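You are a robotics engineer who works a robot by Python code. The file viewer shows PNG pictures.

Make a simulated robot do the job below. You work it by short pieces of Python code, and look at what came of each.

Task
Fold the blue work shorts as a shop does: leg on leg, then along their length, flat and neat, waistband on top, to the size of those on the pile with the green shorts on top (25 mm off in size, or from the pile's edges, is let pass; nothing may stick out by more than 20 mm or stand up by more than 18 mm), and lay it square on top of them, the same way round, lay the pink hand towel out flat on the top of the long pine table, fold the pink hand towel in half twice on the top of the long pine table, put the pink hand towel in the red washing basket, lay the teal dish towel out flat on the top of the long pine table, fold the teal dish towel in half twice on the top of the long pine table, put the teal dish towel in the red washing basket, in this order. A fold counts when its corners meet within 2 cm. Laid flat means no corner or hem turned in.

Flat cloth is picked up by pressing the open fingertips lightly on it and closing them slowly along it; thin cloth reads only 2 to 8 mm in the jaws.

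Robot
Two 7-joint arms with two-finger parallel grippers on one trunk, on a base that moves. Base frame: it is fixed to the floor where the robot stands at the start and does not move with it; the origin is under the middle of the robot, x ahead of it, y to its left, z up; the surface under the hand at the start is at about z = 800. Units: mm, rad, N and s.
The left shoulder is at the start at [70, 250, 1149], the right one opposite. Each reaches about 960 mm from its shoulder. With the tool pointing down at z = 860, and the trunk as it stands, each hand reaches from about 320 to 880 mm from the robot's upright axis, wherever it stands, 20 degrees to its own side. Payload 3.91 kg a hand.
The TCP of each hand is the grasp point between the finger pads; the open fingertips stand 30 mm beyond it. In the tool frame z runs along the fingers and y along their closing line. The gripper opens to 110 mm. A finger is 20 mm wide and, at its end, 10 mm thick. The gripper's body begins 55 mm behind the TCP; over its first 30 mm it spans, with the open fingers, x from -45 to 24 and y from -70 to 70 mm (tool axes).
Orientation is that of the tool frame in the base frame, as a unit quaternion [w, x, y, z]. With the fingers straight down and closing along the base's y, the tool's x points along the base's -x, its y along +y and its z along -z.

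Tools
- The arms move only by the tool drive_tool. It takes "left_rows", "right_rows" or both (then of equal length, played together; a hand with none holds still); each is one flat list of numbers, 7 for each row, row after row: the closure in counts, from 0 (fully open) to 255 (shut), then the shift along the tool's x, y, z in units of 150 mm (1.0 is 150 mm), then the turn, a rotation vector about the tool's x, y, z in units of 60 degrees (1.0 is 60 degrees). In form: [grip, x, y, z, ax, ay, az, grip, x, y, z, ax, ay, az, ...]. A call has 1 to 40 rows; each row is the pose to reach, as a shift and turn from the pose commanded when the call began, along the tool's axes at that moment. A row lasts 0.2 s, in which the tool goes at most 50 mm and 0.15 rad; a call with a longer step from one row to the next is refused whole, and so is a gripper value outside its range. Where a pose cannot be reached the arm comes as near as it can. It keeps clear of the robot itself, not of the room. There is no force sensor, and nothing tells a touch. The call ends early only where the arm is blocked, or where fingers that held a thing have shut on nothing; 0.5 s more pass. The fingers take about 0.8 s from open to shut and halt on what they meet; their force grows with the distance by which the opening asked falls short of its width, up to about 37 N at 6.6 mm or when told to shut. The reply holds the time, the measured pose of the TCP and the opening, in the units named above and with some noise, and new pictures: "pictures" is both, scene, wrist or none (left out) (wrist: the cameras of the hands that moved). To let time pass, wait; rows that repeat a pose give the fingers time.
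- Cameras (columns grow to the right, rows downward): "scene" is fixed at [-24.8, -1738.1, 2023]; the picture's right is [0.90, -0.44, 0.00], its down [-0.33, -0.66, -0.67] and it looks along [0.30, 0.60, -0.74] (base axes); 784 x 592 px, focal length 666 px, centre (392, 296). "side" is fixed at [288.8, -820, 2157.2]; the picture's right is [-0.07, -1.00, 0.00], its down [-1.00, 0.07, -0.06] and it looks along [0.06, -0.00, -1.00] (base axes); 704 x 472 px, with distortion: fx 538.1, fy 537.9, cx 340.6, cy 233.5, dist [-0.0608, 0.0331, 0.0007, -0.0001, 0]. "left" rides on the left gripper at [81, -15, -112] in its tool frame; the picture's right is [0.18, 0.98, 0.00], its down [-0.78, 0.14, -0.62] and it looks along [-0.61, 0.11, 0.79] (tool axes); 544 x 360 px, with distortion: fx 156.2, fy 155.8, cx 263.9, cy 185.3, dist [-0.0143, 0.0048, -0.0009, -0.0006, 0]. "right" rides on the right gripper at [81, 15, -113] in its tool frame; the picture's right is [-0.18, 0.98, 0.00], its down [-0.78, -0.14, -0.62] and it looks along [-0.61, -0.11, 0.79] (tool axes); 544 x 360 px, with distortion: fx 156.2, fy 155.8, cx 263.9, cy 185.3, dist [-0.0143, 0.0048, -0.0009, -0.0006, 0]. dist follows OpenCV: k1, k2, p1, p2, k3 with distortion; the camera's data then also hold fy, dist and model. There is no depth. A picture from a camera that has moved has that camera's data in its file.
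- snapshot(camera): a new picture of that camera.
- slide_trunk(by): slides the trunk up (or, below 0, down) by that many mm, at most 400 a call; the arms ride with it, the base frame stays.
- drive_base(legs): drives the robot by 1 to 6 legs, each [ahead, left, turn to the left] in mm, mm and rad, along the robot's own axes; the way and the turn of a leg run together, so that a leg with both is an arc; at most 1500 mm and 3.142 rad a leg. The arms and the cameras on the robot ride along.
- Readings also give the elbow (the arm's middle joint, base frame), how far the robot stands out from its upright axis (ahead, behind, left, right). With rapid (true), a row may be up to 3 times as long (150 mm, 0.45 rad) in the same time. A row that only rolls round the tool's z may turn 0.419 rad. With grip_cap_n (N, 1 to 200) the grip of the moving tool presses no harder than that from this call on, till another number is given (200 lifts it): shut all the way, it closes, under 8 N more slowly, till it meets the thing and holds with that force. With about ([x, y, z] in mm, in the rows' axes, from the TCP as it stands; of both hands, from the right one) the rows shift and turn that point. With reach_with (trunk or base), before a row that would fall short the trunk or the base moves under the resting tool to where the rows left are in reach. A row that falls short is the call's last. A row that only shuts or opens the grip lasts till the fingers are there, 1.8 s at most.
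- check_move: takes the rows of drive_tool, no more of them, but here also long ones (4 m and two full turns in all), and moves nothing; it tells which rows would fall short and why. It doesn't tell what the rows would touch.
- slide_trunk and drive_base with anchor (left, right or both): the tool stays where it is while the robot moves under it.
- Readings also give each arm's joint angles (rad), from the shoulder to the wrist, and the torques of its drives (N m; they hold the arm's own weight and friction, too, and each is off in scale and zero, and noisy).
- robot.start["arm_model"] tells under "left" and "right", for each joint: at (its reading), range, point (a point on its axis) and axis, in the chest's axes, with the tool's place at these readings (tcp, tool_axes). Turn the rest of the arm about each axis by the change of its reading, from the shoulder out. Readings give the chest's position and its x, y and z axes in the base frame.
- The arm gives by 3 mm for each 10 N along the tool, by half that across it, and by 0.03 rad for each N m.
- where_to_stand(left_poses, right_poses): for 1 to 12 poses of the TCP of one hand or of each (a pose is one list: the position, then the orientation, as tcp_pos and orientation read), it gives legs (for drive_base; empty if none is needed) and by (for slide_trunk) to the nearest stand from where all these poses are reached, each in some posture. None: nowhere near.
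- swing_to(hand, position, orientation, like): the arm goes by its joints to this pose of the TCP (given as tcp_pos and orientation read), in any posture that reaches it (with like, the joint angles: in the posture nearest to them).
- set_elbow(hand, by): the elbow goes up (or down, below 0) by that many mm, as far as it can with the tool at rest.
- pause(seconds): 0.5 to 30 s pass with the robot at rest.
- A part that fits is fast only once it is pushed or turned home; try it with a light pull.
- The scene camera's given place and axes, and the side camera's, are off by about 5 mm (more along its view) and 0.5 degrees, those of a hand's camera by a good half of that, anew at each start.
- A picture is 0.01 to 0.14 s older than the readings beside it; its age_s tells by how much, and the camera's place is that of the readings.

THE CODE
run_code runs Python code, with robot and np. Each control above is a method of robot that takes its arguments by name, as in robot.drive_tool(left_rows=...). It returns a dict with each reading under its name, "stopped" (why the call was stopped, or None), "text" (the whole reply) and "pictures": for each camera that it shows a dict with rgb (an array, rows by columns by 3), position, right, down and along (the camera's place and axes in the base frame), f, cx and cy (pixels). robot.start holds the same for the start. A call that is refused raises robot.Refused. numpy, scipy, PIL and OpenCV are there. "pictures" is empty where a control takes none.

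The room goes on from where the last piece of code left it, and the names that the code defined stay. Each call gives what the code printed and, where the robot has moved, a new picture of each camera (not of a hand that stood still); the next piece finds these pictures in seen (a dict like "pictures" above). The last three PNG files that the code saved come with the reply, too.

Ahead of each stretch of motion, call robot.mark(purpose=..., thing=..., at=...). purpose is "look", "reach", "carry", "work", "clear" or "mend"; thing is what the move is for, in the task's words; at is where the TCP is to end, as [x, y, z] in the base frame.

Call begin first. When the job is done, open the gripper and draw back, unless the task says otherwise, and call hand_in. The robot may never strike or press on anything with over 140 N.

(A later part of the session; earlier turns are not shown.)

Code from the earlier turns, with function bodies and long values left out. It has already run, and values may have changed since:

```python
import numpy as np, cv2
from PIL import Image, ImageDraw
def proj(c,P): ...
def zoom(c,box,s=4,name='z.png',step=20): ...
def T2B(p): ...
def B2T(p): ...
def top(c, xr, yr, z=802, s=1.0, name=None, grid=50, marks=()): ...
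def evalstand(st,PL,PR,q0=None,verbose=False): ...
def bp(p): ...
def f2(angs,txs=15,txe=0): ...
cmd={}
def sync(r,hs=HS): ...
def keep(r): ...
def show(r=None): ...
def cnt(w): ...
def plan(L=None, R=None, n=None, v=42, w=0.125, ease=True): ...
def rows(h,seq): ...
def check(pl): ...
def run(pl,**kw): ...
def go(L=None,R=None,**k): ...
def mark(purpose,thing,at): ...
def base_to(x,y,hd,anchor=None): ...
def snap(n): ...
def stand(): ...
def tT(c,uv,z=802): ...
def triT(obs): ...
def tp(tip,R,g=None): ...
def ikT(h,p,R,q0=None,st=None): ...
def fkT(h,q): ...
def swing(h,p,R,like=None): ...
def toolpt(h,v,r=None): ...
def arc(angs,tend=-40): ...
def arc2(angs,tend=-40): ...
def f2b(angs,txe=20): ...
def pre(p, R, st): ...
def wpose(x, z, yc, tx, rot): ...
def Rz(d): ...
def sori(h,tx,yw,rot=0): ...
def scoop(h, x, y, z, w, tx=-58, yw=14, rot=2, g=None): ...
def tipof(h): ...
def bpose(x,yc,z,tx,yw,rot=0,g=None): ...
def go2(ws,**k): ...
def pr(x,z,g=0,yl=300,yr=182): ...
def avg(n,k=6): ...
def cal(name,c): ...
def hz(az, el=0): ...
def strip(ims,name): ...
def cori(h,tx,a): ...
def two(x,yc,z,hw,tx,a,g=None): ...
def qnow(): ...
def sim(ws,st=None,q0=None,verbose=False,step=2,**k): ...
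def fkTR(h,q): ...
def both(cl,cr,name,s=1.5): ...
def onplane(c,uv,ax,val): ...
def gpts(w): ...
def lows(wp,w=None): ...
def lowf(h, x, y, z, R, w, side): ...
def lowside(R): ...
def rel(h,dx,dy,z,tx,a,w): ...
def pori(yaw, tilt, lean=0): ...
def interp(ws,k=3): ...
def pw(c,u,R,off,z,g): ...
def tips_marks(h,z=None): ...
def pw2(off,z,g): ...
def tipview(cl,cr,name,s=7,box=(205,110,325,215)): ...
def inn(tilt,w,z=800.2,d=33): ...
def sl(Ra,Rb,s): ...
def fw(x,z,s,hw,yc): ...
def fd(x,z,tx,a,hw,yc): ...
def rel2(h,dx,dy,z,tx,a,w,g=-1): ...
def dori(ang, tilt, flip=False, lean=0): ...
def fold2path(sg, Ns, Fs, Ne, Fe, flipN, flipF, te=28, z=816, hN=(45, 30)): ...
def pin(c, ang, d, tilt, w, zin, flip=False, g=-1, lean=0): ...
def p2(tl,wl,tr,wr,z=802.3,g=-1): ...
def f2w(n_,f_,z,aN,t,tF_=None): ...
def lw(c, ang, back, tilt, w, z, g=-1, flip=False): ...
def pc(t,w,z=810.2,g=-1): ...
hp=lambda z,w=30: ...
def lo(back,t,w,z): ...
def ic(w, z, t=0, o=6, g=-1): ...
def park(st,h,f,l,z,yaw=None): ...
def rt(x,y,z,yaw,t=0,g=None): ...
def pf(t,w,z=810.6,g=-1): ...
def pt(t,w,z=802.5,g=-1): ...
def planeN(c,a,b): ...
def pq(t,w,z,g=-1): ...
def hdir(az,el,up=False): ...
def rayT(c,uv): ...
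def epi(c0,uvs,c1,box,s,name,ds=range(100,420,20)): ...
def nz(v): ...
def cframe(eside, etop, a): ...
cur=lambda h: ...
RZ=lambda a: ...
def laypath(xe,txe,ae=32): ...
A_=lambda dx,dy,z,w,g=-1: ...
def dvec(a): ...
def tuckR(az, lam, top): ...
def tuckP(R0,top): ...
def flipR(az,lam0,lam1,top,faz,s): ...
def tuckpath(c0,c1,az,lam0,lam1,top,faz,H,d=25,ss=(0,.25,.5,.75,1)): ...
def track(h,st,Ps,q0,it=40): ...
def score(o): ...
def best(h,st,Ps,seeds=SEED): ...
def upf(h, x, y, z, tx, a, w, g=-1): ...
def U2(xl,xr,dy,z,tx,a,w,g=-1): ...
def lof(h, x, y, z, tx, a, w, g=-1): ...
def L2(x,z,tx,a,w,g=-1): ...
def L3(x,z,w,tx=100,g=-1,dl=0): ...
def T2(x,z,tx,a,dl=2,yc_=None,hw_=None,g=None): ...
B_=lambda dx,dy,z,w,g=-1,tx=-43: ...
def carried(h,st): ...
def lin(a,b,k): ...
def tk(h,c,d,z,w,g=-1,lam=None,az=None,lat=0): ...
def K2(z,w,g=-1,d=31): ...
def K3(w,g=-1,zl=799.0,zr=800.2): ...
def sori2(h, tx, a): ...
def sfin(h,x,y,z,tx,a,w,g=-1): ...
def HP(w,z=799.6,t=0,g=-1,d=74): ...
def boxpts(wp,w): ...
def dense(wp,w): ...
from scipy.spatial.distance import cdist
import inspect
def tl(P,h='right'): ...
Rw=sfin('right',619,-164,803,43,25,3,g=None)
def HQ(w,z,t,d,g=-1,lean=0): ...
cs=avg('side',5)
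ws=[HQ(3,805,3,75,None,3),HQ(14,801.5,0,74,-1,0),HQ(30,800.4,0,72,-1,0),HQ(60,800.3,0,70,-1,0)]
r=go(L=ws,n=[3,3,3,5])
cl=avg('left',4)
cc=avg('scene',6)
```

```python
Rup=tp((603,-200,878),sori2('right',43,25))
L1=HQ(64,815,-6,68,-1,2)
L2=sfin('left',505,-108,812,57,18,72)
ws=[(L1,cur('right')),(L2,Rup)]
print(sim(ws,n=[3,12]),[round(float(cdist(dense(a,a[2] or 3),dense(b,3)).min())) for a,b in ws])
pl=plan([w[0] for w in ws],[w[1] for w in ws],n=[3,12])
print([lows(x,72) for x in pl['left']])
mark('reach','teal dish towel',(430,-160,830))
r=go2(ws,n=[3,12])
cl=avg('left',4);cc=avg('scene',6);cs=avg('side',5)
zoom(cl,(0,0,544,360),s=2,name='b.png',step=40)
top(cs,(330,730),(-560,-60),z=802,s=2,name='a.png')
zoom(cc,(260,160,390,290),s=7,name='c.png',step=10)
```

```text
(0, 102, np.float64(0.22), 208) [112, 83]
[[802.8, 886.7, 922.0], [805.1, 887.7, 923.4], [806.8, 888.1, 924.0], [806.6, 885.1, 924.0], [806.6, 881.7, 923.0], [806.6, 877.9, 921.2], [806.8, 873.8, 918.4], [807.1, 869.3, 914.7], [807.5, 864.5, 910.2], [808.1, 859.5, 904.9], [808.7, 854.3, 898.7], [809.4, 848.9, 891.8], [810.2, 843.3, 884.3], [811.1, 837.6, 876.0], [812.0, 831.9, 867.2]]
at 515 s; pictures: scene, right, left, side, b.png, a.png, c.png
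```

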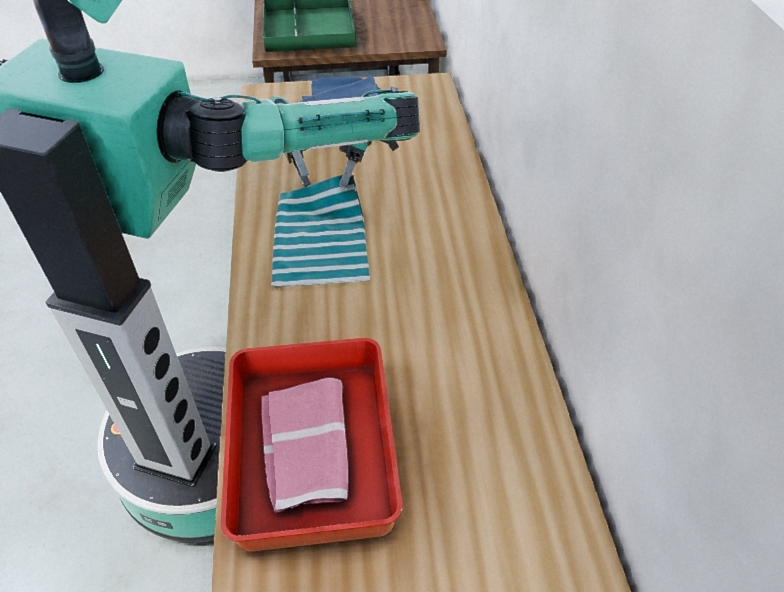

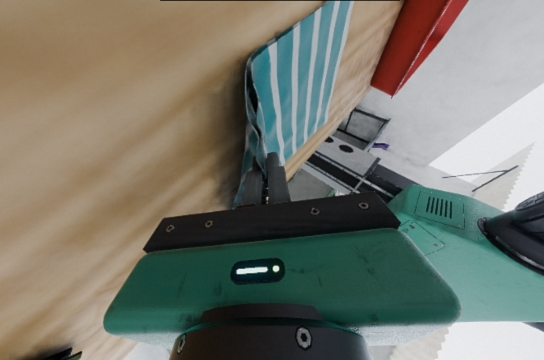

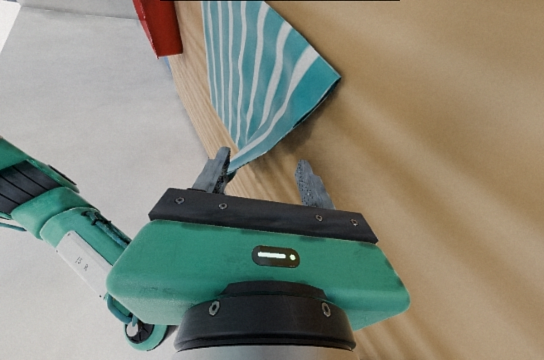

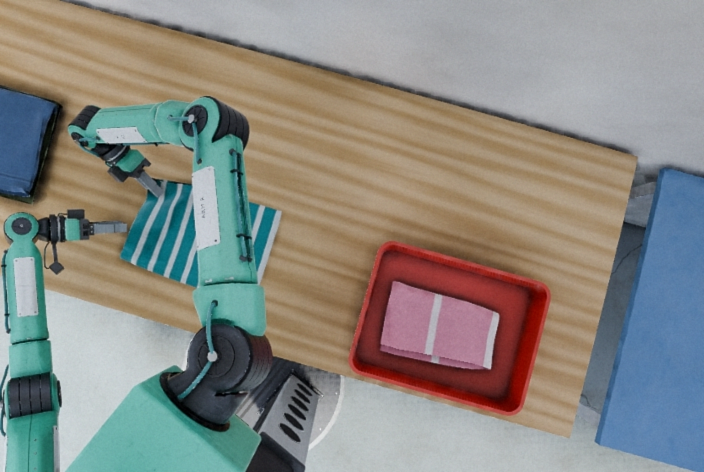

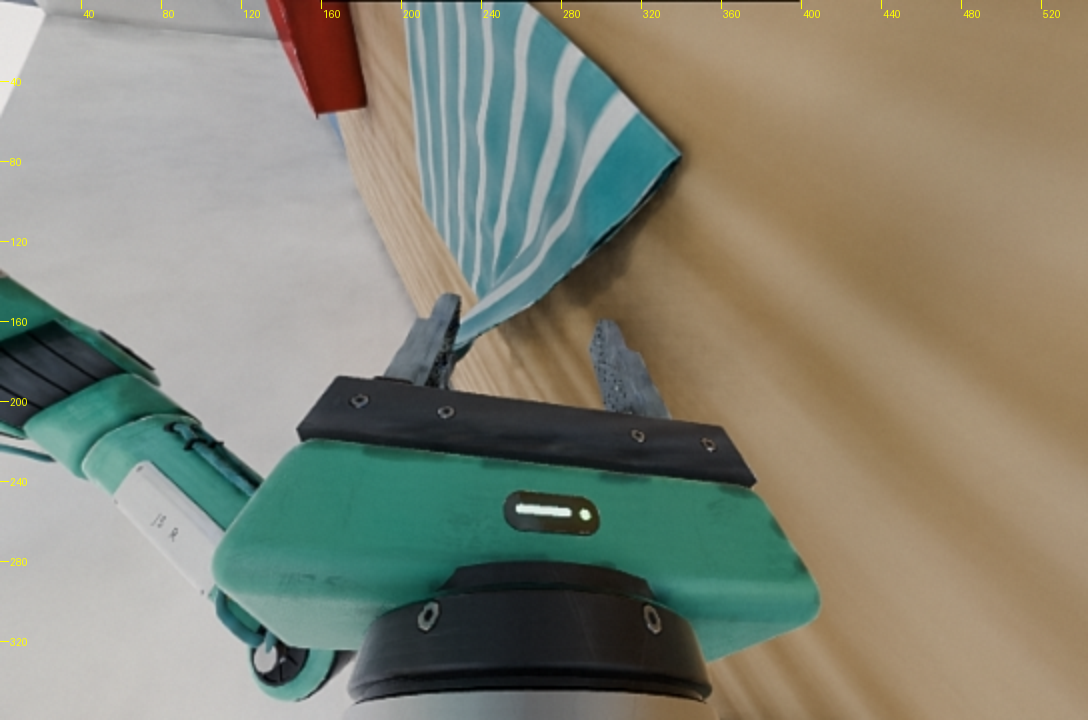

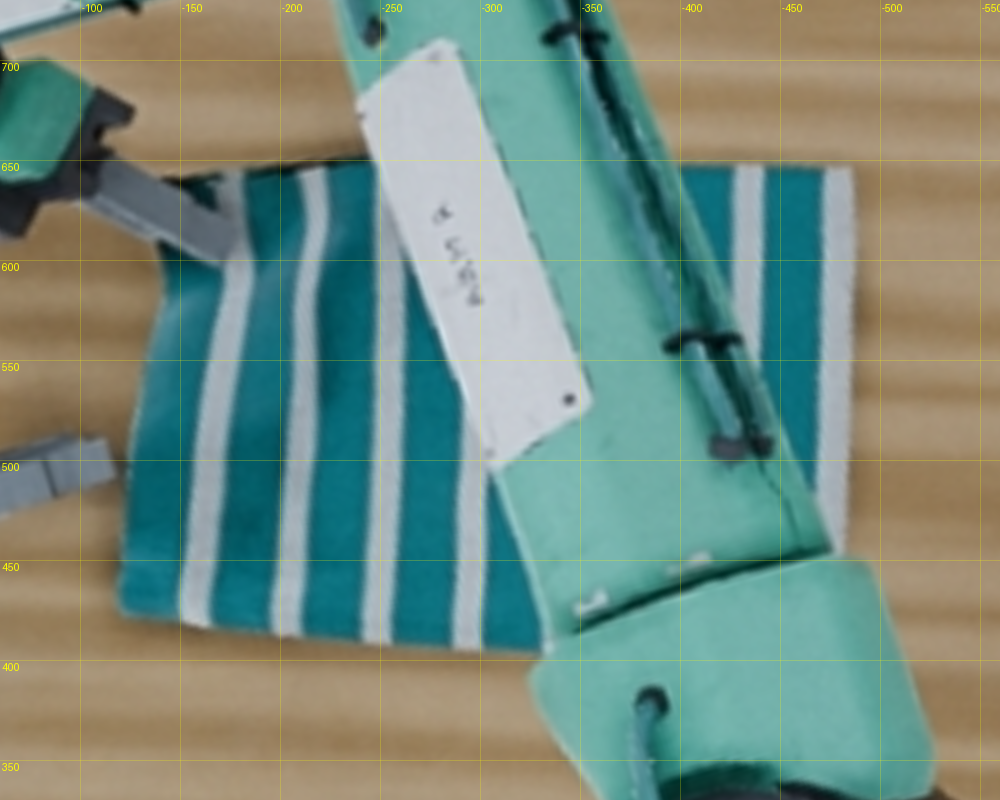

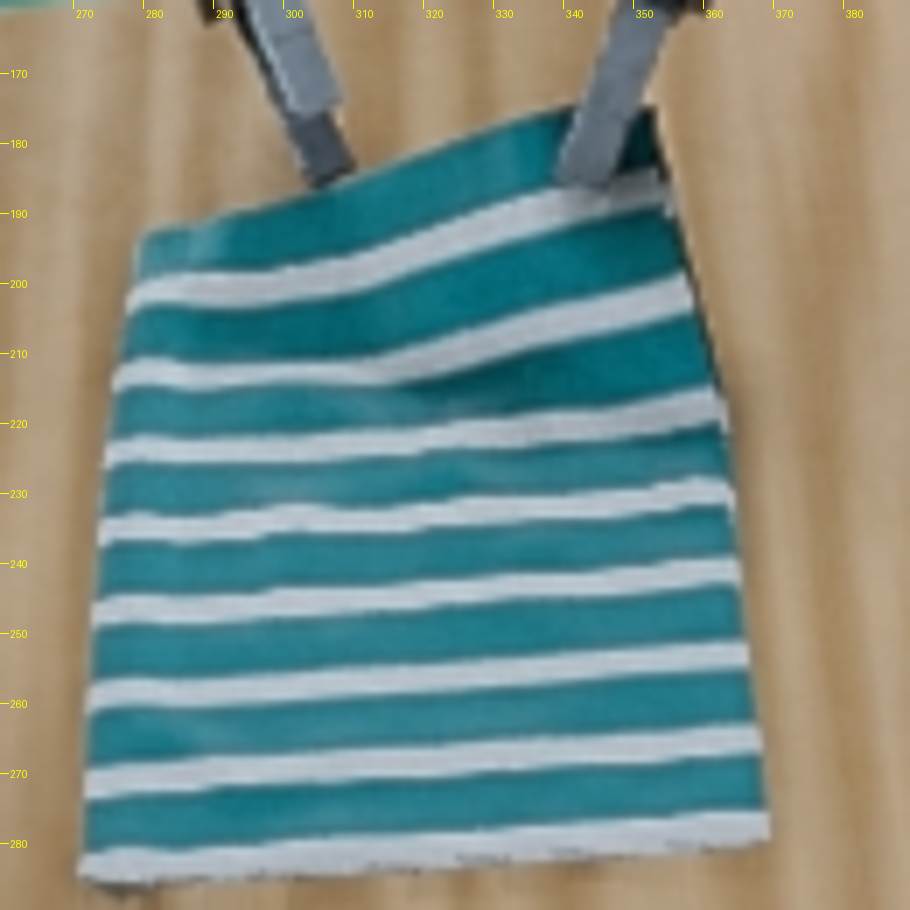

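```python
zoom(cl,(220,60,360,190),s=7,name='b.png',step=10)
# edge as seen from above (z=802 rectified): (x,y)
E=[(425,-120),(450,-120.5),(480,-122.5),(500,-125),(520,-128),(550,-134),(580,-141)]
C0=B2T(np.array(cs['position']))
im=Image.open('b.png').convert('RGB');d=ImageDraw.Draw(im)
for x,y in E:
    for z in range(802,890,10):
        P=np.array([x,y,802.]);P=P+(C0-P)*(z-802)/(C0[2]-802)
        u,v=proj(cl,T2B(P));X=(u-220)*7;Y=(v-60)*7
        d.ellipse([X-2,Y-2,X+2,Y+2],fill=(255,0,0) if (z-802)%20==0 else (255,255,0))
        if z==802:d.text((X+4,Y),str(x),fill=(255,255,255))
im.save('b.png')
```

```text
at 515 s; pictures: b.png
```

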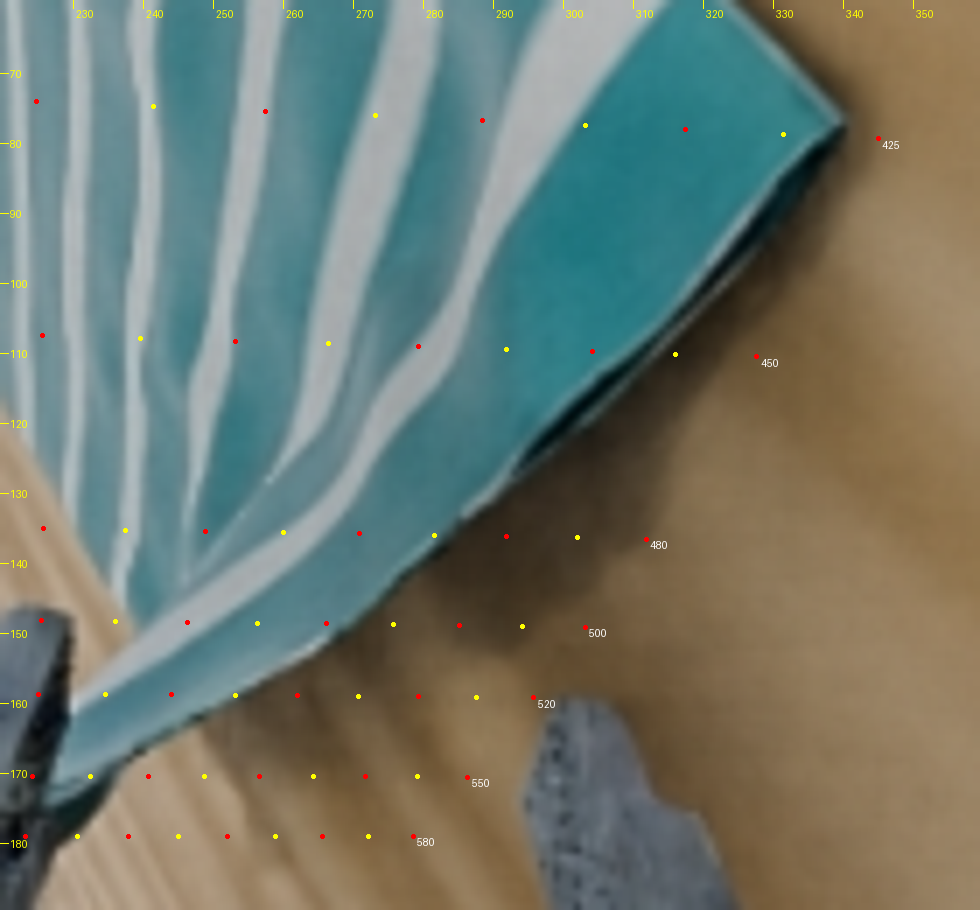

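```python
ws=[sfin('left',494,-128,802,57,16,72),sfin('left',488,-158,801.3,57,14,72),sfin('left',458,-157,801.3,57,14,72)]
r=go(L=ws,n=[3,3,4])
cl=avg('left',4);cc=avg('scene',6);cs=avg('side',5)
zoom(cl,(200,80,380,220),s=6,name='b.png',step=10)
top(cs,(330,730),(-560,-60),z=802,s=2,name='a.png')
zoom(cc,(260,160,390,290),s=7,name='c.png',step=10)
print(r['left_tcp_pos'],qnow())
```

```text
[374.4, -293.7, 857.8] {'left': array([ 0.646, -0.117, -0.873,  1.028,  1.424, -1.623, -0.215]), 'right': array([ 1.314,  0.775, -1.878,  1.292, -1.084,  1.717,  1.785])}
at 517 s; pictures: scene, left, side, b.png, a.png, c.png
```

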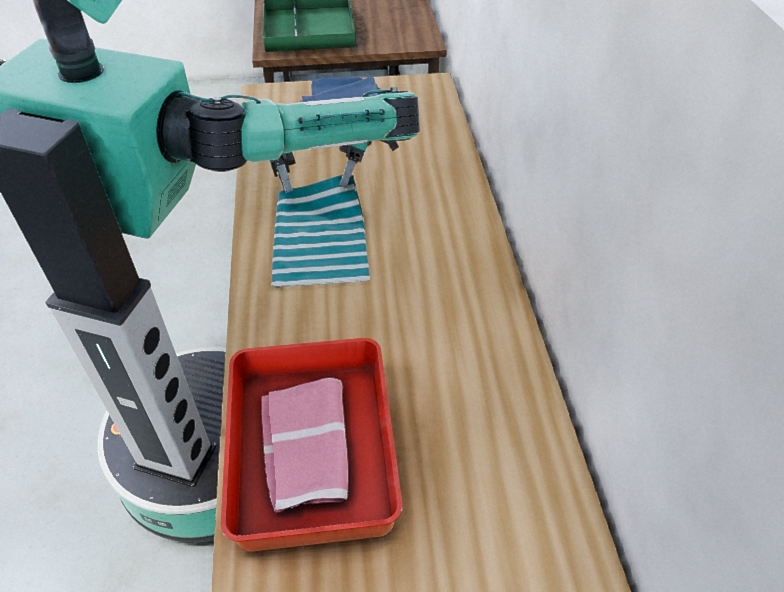

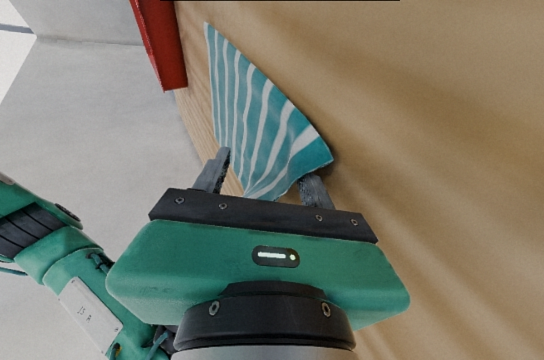

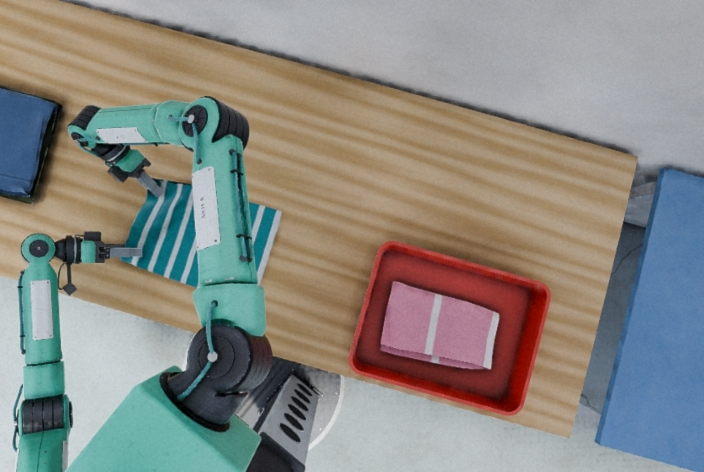

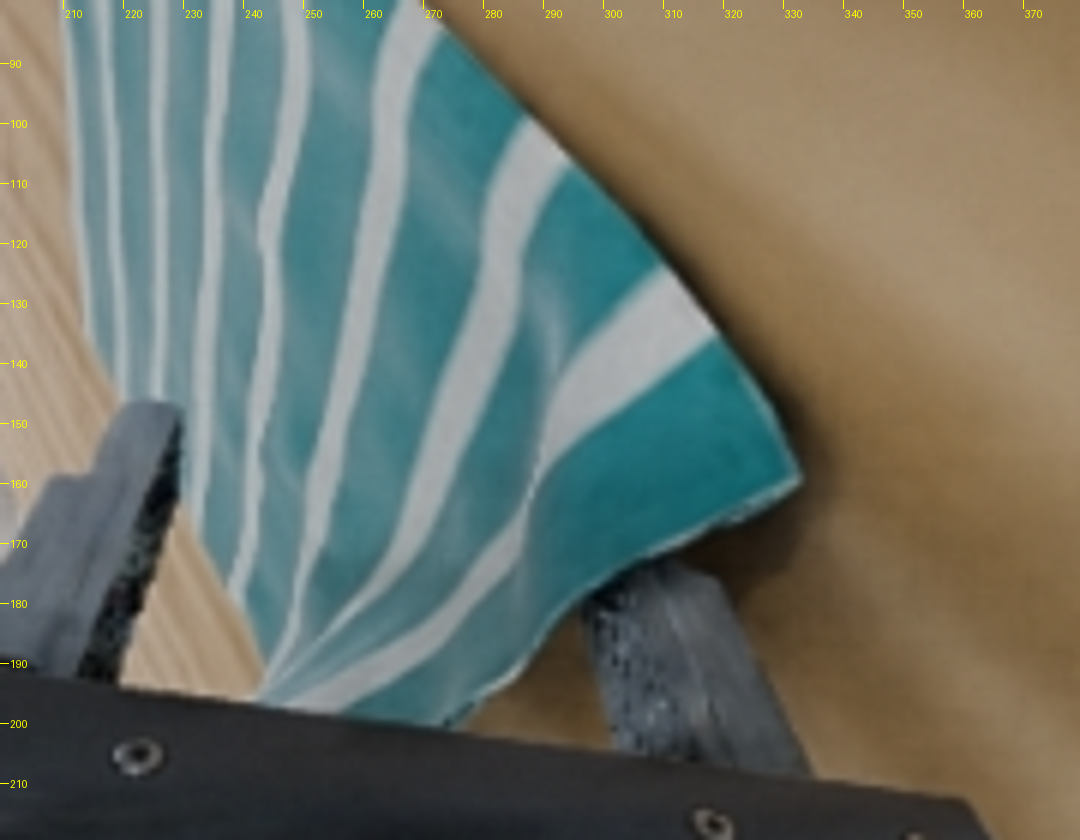

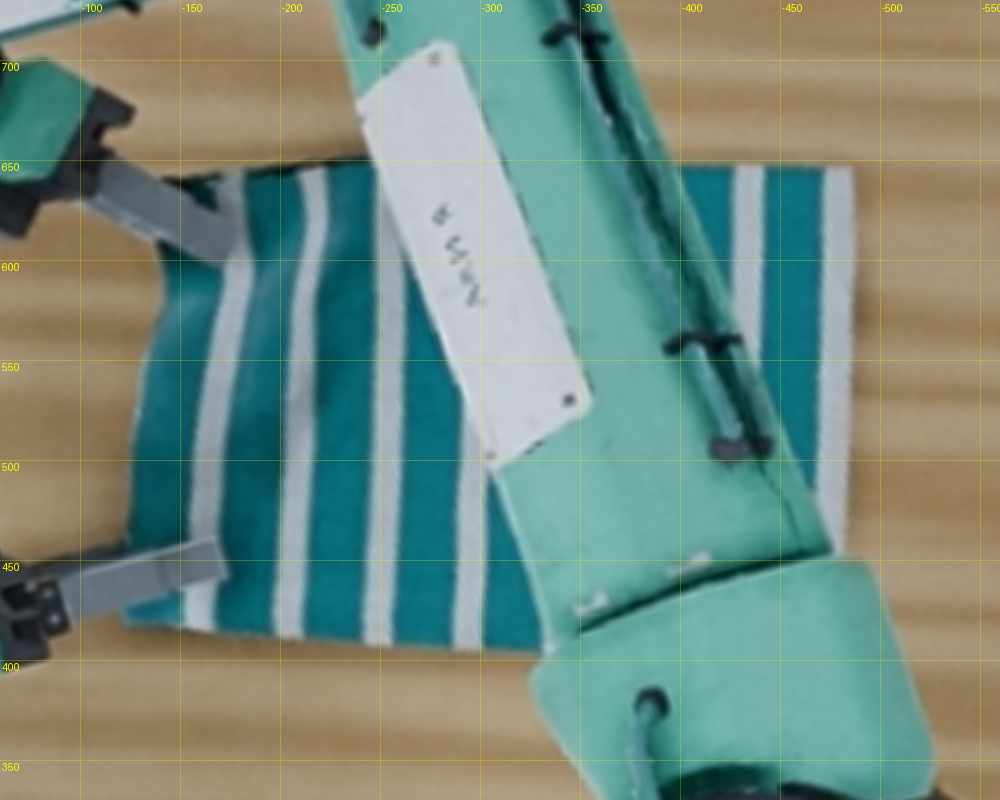

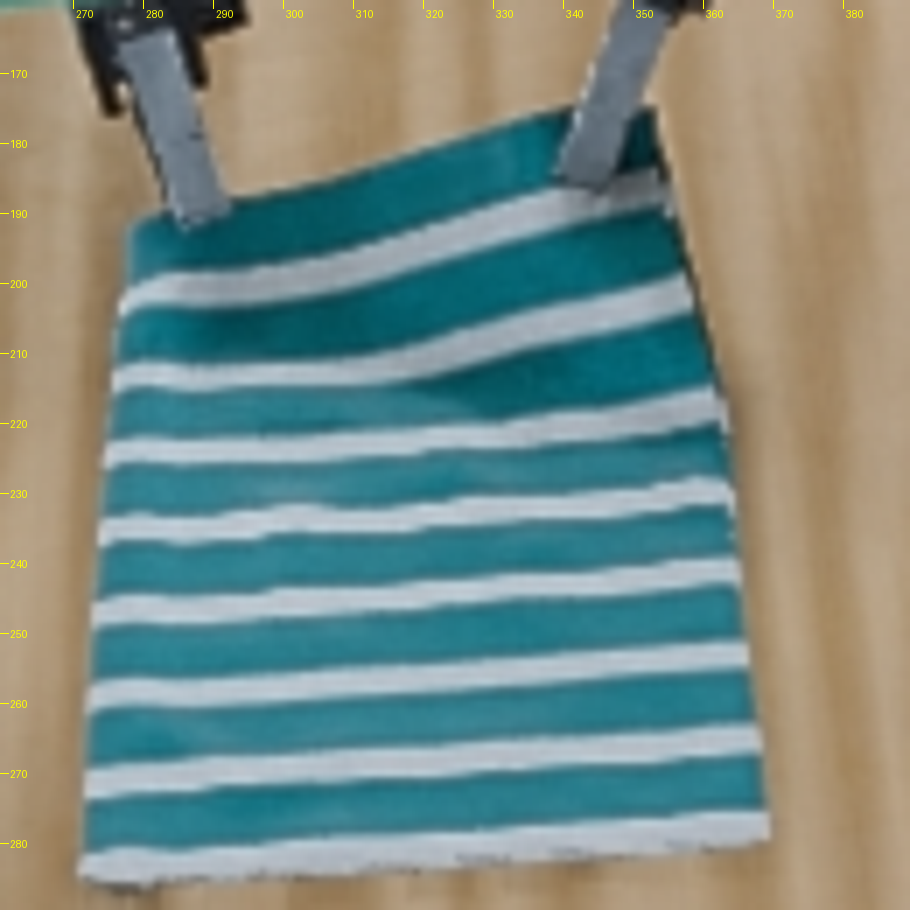

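```python
ws=[sfin('left',450,-158,801.3,53,17,50),sfin('left',450,-159,801.3,46,20,25),sfin('left',450,-159,801.5,43,21,13),sfin('left',450,-159,801.8,43,21,3,g=0)]
for w in ws: print(lows(w,max(w[2],3)))
r=go(L=ws+[ws[-1]],n=[4,4,2,2,3],grip_cap_n=15)
cl=avg('left',4);cc=avg('scene',6);cs=avg('side',6);cr=avg('right',4)
zoom(cl,(220,110,320,210),s=9,name='b.png',step=10)
top(cs,(330,730),(-560,-60),z=802,s=2,name='a.png')
zoom(cc,(260,160,390,290),s=7,name='c.png',step=10)
print(r['left_gripper_width'],r['right_gripper_width'],qnow())
```

```text
[801.3, 818.2, 853.6]
[801.3, 817.9, 848.3]
[801.5, 818.0, 846.3]
[801.8, 814.9, 843.2]
2.8 2.8 {'left': array([ 0.592, -0.012, -0.937,  1.229,  1.257, -1.433, -0.183]), 'right': array([ 1.314,  0.775, -1.878,  1.292, -1.084,  1.717,  1.785])}
at 521 s; pictures: scene, left, side, b.png, a.png, c.png
```

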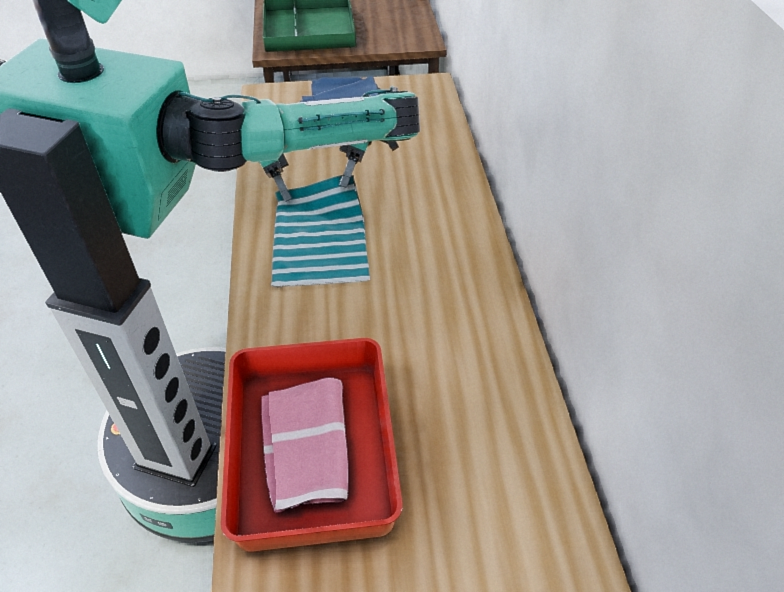

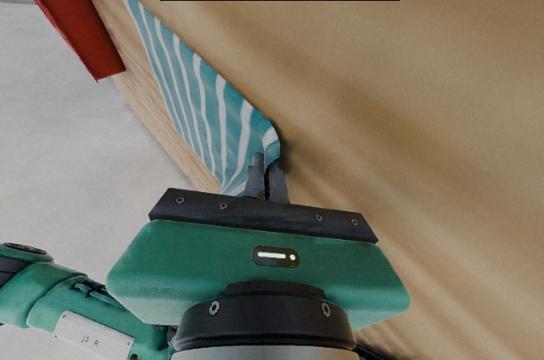

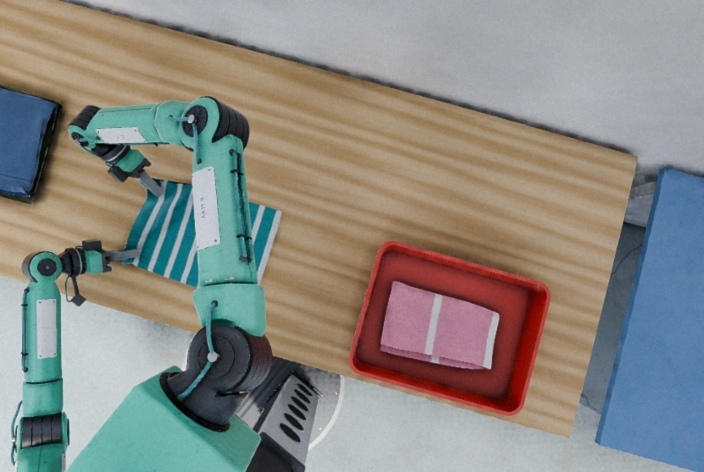

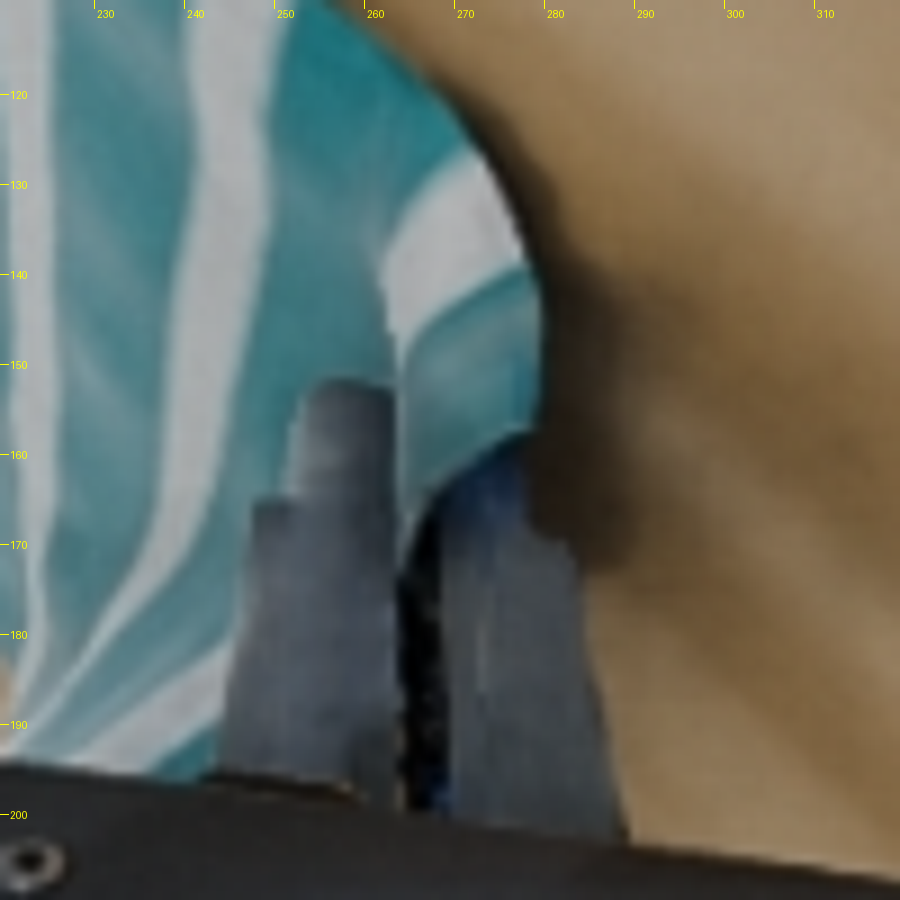

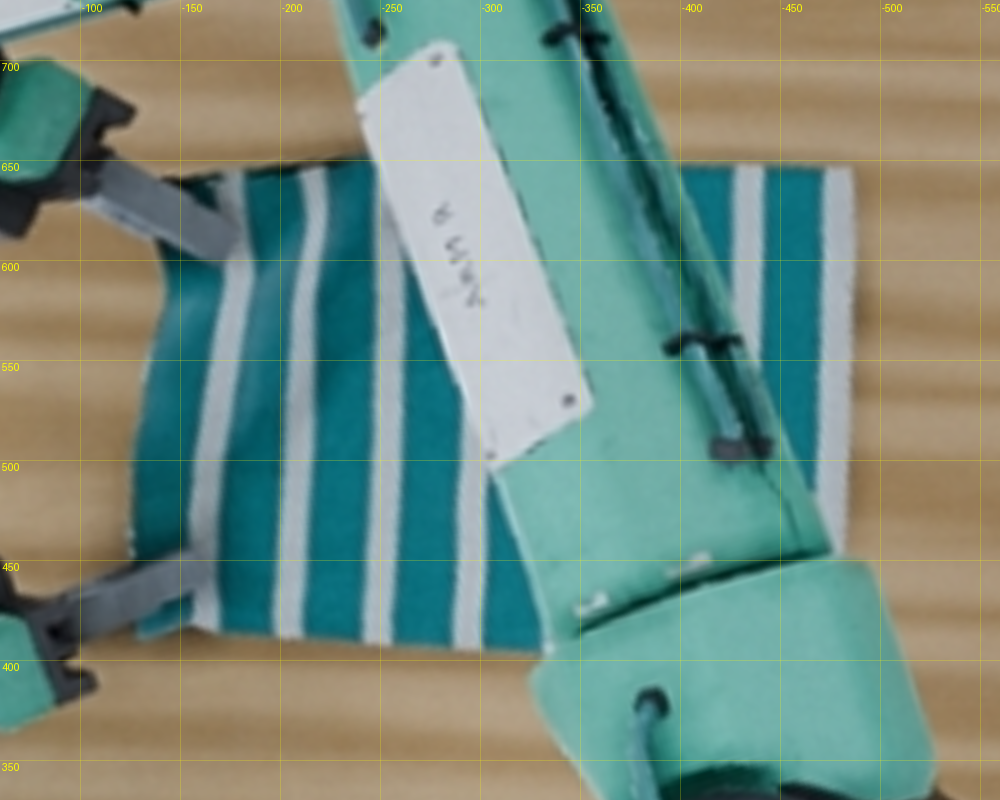

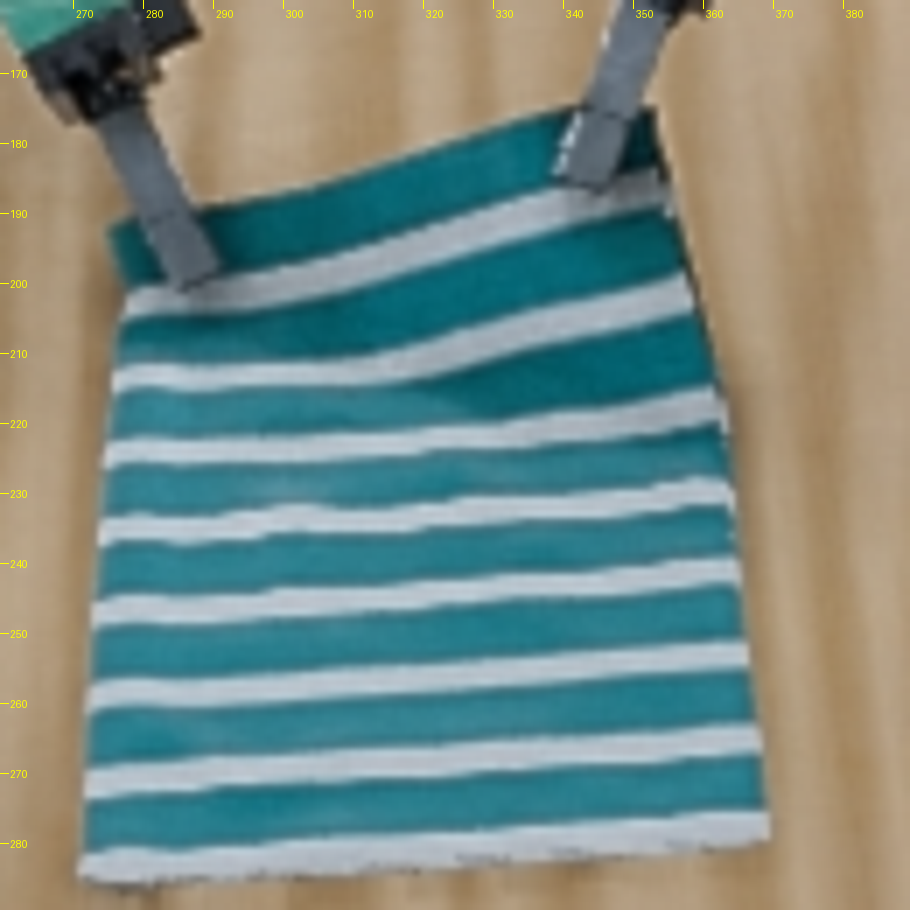

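```python
zoom(cc,(262,262,380,296),s=10,name='c.png',step=5)
im1=top(cc,(380,680),(-520,-280),z=802,s=3,name='im',grid=20)
im2=top(cs,(380,680),(-520,-280),z=802,s=3,name='im',grid=20)
strip([im1,im2],'a.png')
print(tipof('left'),tipof('right'),np.linalg.norm(tipof('left')-tipof('right')))
print(triT([(cc,(274.7,192)),(cl,(279,158))]))
print(triT([(cc,(352.8,174.8)),(cr,(257,160))]))
zoom(cr,(210,40,360,210),s=6,name='b.png',step=10)
```

```text
[ 450.         -160.09703055  812.26391841] [ 603. -200.  878.] 171.2380781081724
(array([ 414. , -138.9,  824.5]), [array([-0.3,  0.4]), array([-0.3,  1.7])])
(array([ 637.6, -179.9,  893.7]), [array([0.7, 0.8]), array([0.8, 3.7])])
at 521 s; pictures: c.png, a.png, b.png
```

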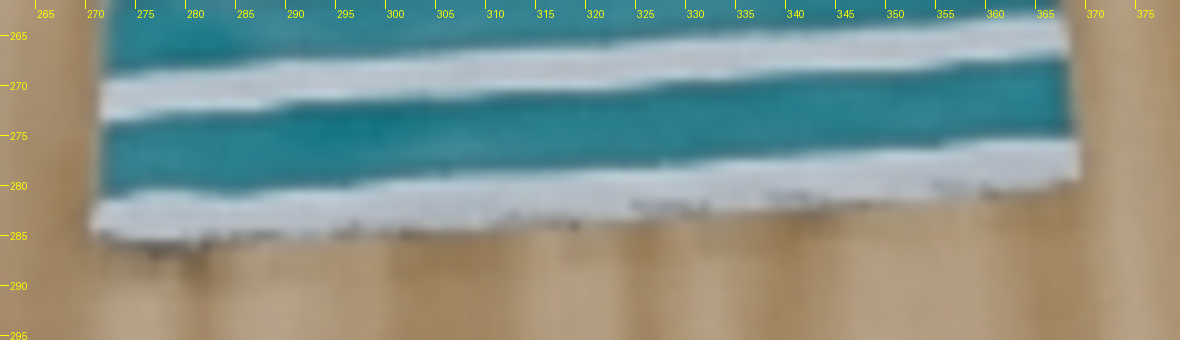

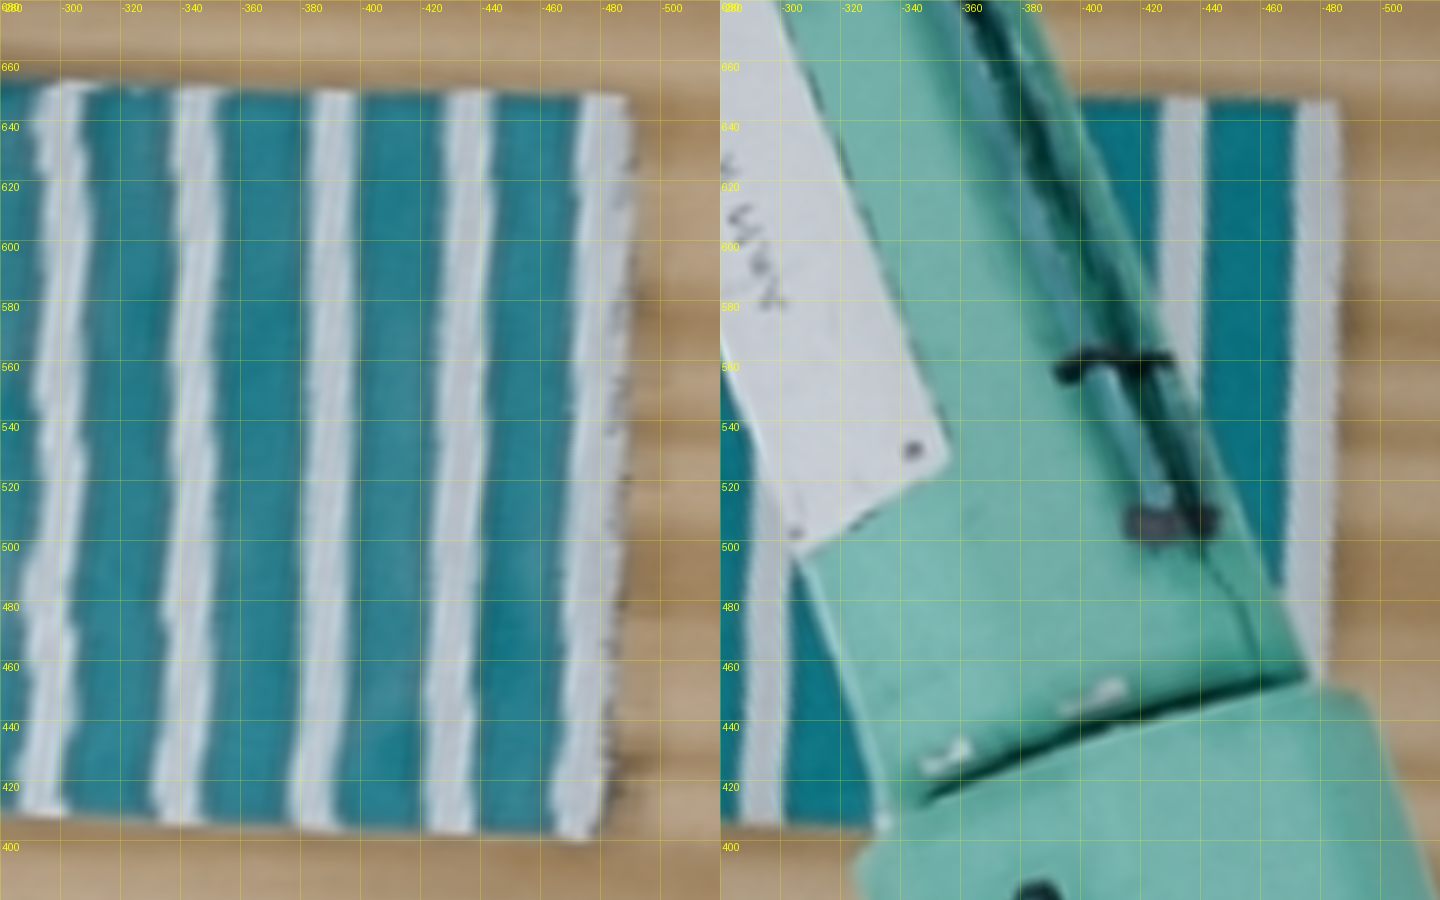

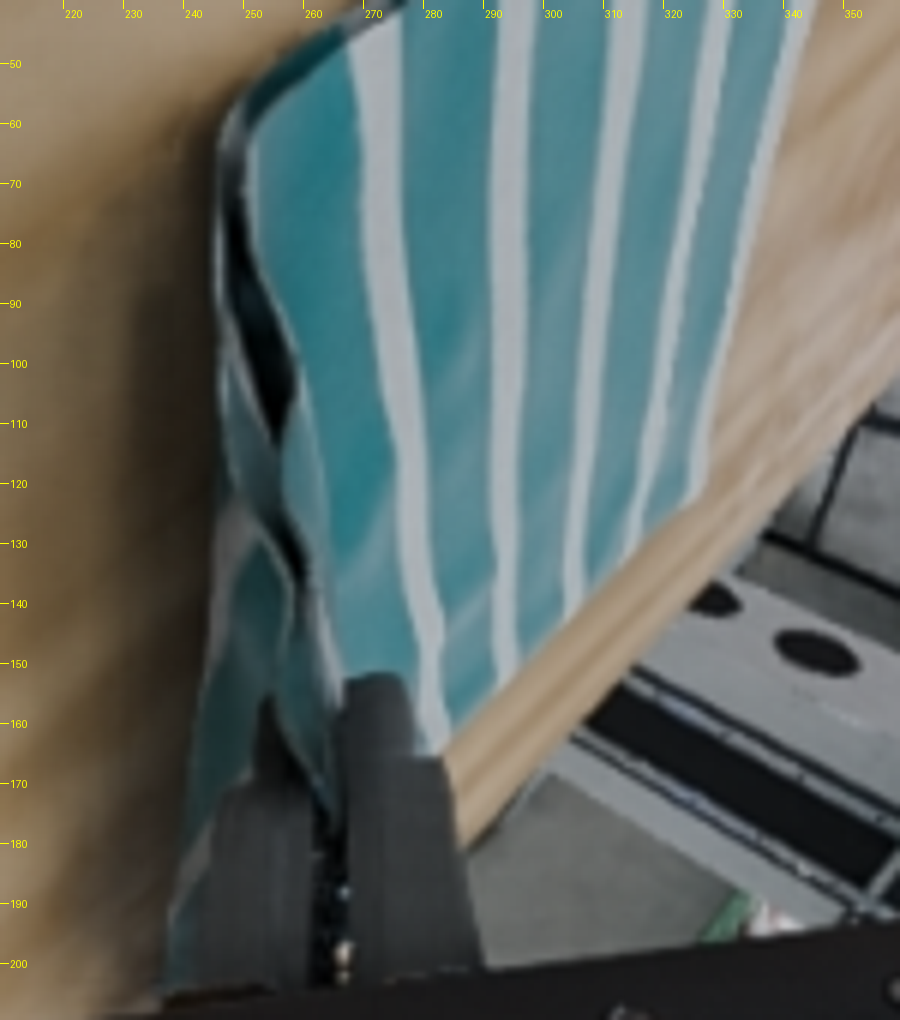

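```python
def FP(m,h,tx,gap=172,aL=21,aR=25,dx=0):
    # m: travel of the tips from their flat place; towel axis is turned -1.8 deg
    c=np.array([535.5+dx,-158.5])+m*np.array([-0.032,-1.0]); e=np.array([1,-0.032]);e/=np.linalg.norm(e)
    l=c-e*gap/2; r_=c+e*gap/2
    return (tp((*l,803+h),RZ(-1.8)@sori2('left',tx,aL)),tp((*r_,803+h),RZ(-1.8)@sori2('right',tx,aR)))
A=[FP(44,76,38,170),FP(92,128,20,168)]
B=[FP(150,168,0,171),FP(203,152,-20,172),FP(252,100,-38,172),FP(279,50,-43,172),FP(295,14,-43,172)]
print([ (w[0][0]+30*w[0][1][:,2]).round(0) for w in B],[ (w[1][0]+30*w[1][1][:,2]).round(0) for w in B])
print(sim(A,n=[5,5],verbose=True))
print(sim(A+B[:1],n=[5,5,5]),sim(A+B[:2],n=[5,5,5,5]),sim(A+B,n=[5]*7))
```

```text
[array([ 445., -306.,  971.]), array([ 443., -359.,  955.]), array([ 441., -408.,  903.]), array([ 441., -435.,  853.]), array([ 440., -451.,  817.])] [array([ 616., -311.,  971.]), array([ 615., -364.,  955.]), array([ 613., -413.,  903.]), array([ 613., -440.,  853.]), array([ 612., -456.,  817.])]
 l e0 [ 0.8   0.08 -1.26  1.29  1.52 -1.23 -0.08] el[   5.  -75. 1020.] r e0 [ 1.31  0.77 -1.87  1.24 -1.09  1.71  1.74] el[ 716. -393. 1211.] 155
 l e0 [ 0.83  0.1  -1.29  1.39  1.5  -1.23  0.02] el[   3.  -65. 1030.] r e0 [ 1.3   0.8  -1.86  1.26 -1.1   1.69  1.73] el[ 721. -404. 1214.] 158
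 l e0 [ 0.88  0.1  -1.34  1.51  1.42 -1.21  0.14] el[   5.  -54. 1043.] r e0 [ 1.29  0.87 -1.81  1.35 -1.14  1.63  1.73] el[ 730. -428. 1216.] 158
 l e0 [ 0.94  0.09 -1.4   1.63  1.3  -1.21  0.3 ] el[  15.  -43. 1062.] r e0 [ 1.28  1.   -1.73  1.52 -1.2   1.56  1.75] el[ 745. -477. 1226.] 158
 l e0 [ 1.01  0.06 -1.47  1.73  1.19 -1.23  0.46] el[  32.  -34. 1083.] r e0 [ 1.26  1.15 -1.63  1.71 -1.25  1.51  1.76] el[ 753. -536. 1239.] 156
(0, 155, np.float64(0.3), 188)
(0, 154, np.float64(0.28), 110) (0, 79, np.float64(0.03), 27) (8, 80, np.float64(0.02), -19)
(st, PL, PR, q0=None, verbose=False)
at 521 s; pictures: none, as the robot has not moved
```

```python
s0=stand()
def qafter(ws,n,st,q0):
    pl=plan([w[0] for w in ws],[w[1] for w in ws],n=n)
    return {h:track(h,st,pl[h],q0[h])[-1][0] for h in('left','right')}
qA=qafter(A,[5,5],s0,qnow())
def dens(ws,k=3):
    out=[]
    for a,b in zip(ws[:-1],ws[1:]):
        for i in range(1,k+1):
            out.append(tuple(interp(a[j],b[j],i/k) for j in(0,1)))
    return out
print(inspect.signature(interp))
from scipy.spatial.transform import Rotation as Ro, Slerp
def ip(a,b,s): return (a[0]+(b[0]-a[0])*s,Slerp([0,1],Ro.from_matrix([a[1],b[1]]))(s).as_matrix(),None)
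def dens(ws,k=3):
    return [tuple(ip(a[j],b[j],i/k) for j in(0,1)) for a,b in zip(ws[:-1],ws[1:]) for i in range(1,k+1)]
REL=(tp((425,-490,850),RZ(-1.8)@sori2('left',-40,21)),tp((627,-496,850),RZ(-1.8)@sori2('right',-40,25)))
for st in [(100,-760,58),(100,-680,58),(40,-760,58),(60,-720,55),(60,-700,50),(100,-720,62),(20,-700,48),(0,-650,40),(60,-660,50)]:
    q=dict(qA);res=[]
    for s in np.linspace(0,1,7)[1:]:
        stt=tuple(np.array(s0[:3])+(np.array(st)-np.array(s0[:3]))*s)+(s0[3],)
        e=evalstand(stt,[A[-1][0]],[A[-1][1]],q);res.append(e)
        q={h:track(h,stt,[A[-1][j]],q[h])[-1][0] for j,h in enumerate(('left','right'))}
    D=dens([A[-1]]+B+[REL],2)
    e=evalstand(stt,[d[0] for d in D],[d[1] for d in D],q)
    print(st,'move',max(r[0] for r in res),min(r[1] for r in res),min(r[2] for r in res),min(r[3] for r in res),'fold',e)
```

```text
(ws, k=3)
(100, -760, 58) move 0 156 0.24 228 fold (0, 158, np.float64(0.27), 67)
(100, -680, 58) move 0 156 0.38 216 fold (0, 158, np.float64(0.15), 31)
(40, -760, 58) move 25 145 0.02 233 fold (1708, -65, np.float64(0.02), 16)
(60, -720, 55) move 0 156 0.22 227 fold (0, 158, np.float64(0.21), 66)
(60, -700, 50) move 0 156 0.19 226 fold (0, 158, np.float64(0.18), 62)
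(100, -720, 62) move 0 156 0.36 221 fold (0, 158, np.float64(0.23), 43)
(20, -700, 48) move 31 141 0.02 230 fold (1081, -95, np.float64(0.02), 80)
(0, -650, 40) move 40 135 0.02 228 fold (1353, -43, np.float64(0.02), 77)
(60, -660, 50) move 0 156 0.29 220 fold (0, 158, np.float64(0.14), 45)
at 521 s; pictures: none, as the robot has not moved
```

```python
def trystand(st,Aend,qA):
    q=dict(qA);res=[]
    for s in np.linspace(0,1,7)[1:]:
        stt=tuple(np.array(s0[:3])+(np.array(st)-np.array(s0[:3]))*s)+(s0[3],)
        e=evalstand(stt,[Aend[0]],[Aend[1]],q);res.append(e)
        q={h:track(h,stt,[Aend[j]],q[h])[-1][0] for j,h in enumerate(('left','right'))}
    D=dens([Aend]+B+[REL],2)
    e=evalstand(stt,[d[0] for d in D],[d[1] for d in D],q)
    print(st,'move',max(r[0] for r in res),min(r[1] for r in res),min(r[2] for r in res),min(r[3] for r in res),'fold',e)
    return stt,q,D
for st in [(100,-760,54),(100,-740,52),(100,-780,56),(100,-720,50),(100,-740,48),(80,-740,54),(100,-700,46)]:
    trystand(st,A[-1],qA)
stt,q,D=trystand((100,-750,53),A[-1],qA)
evalstand(stt,[d[0] for d in D],[d[1] for d in D],q,True)
```

```text
(100, -760, 54) move 11 152 0.02 230 fold (1679, -36, np.float64(0.02), 36)
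(100, -740, 52) move 2 155 0.08 228 fold (0, 158, np.float64(0.21), 61)
(100, -780, 56) move 20 148 0.02 232 fold (1825, -52, np.float64(0.02), 22)
(100, -720, 50) move 0 156 0.23 226 fold (0, 158, np.float64(0.16), 55)
(100, -740, 48) move 21 148 0.02 230 fold (1807, 5, np.float64(0.02), 14)
(80, -740, 54) move 4 155 0.13 229 fold (0, 158, np.float64(0.24), 68)
(100, -700, 46) move 0 156 0.22 225 fold (0, 158, np.float64(0.1), 49)
(100, -750, 53) move 9 153 0.2 229 fold (0, 158, np.float64(0.23), 65)
 l e0 [ 1.14  0.48 -1.36  1.67  1.3  -1.22  0.2 ] el[   4. -179. 1146.] r e0 [ 1.39  0.32 -1.64  0.85 -1.19  1.57  1.49] el[ 652. -608. 1224.] 158
 l e0 [ 1.2   0.46 -1.43  1.82  1.11 -1.28  0.39] el[  19. -175. 1163.] r e0 [ 1.4   0.53 -1.6   1.19 -1.22  1.4   1.55] el[ 697. -679. 1234.] 159
 l e0 [ 1.22  0.4  -1.53  1.9   0.9  -1.36  0.54] el[  43. -180. 1165.] r e0 [ 1.33  0.69 -1.54  1.4  -1.29  1.23  1.53] el[ 717. -741. 1219.] 160
 l e0 [ 1.24  0.31 -1.64  1.96  0.72 -1.48  0.68] el[  77. -191. 1168.] r e0 [ 1.21  0.83 -1.45  1.57 -1.37  1.07  1.48] el[ 724. -801. 1198.] 160
 l e0 [ 1.22  0.21 -1.76  1.95  0.55 -1.58  0.77] el[ 110. -211. 1154.] r e0 [ 1.06  0.93 -1.36  1.67 -1.41  0.9   1.38] el[ 720. -852. 1173.] 160
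 l e0 [ 1.18  0.1  -1.87  1.91  0.4  -1.71  0.84] el[ 143. -239. 1135.] r e0 [ 0.9   1.01 -1.31  1.73 -1.38  0.71  1.2 ] el[ 711. -896. 1157.] 160
 l e0 [ 0.95  0.11 -1.75  1.86  0.16 -1.78  0.66] el[ 115. -273. 1059.] r e0 [ 0.83  1.02 -1.29  1.72 -1.34  0.64  1.09] el[ 705. -911. 1147.] 160
 l e0 [ 0.52  0.09 -1.43  1.8  -0.29 -1.74  0.26] el[  49. -375.  948.] r e0 [ 0.74  1.03 -1.26  1.7  -1.28  0.58  0.96] el[ 697. -923. 1136.] 160
 l e0 [ 0.14 -0.03 -1.1   1.76 -0.64 -1.53 -0.07] el[   4. -510.  900.] r e0 [ 0.7   1.03 -1.25  1.68 -1.26  0.57  0.9 ] el[ 693. -927. 1128.] 160
 l e0 [ 0.11 -0.04 -1.09  1.72 -0.67 -1.48 -0.06] el[  -1. -523.  898.] r e0 [ 0.66  1.02 -1.24  1.65 -1.24  0.55  0.85] el[ 689. -930. 1121.] 160
 l e0 [ 0.05 -0.07 -1.08  1.78 -0.7  -1.51 -0.11] el[  -5. -547.  897.] r e0 [ 0.67  1.08 -1.24  1.7  -1.24  0.58  0.88] el[ 693. -947. 1138.] 175
 l e0 [ 0.   -0.1  -1.07  1.84 -0.73 -1.54 -0.15] el[  -8. -571.  897.] r e0 [ 0.68  1.14 -1.23  1.75 -1.23  0.62  0.9 ] el[ 695. -964. 1156.] 190
at 521 s; pictures: none, as the robot has not moved
```

```python
trystand((95,-750,58),A[-1],qA)
mark('work','teal dish towel',(526,-454,840))
r=go2(A,n=[6,5])
cc=avg('scene',6);cs=avg('side',5)
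top(cs,(330,730),(-560,-60),z=802,s=2,name='a.png')
zoom(cc,(255,160,385,290),s=7,name='c.png',step=10)
print(r['left_gripper_width'],r['right_gripper_width'],qnow())
```

```text
(95, -750, 58) move 0 156 0.27 227 fold (0, 158, np.float64(0.26), 65)
2.8 2.8 {'left': array([ 0.66 , -0.024, -1.131,  1.765,  0.906, -1.571,  0.286]), 'right': array([ 1.412,  1.161, -1.822,  1.749, -1.203,  1.442,  1.758])}
at 524 s; pictures: scene, right, left, side, a.png, c.png
```

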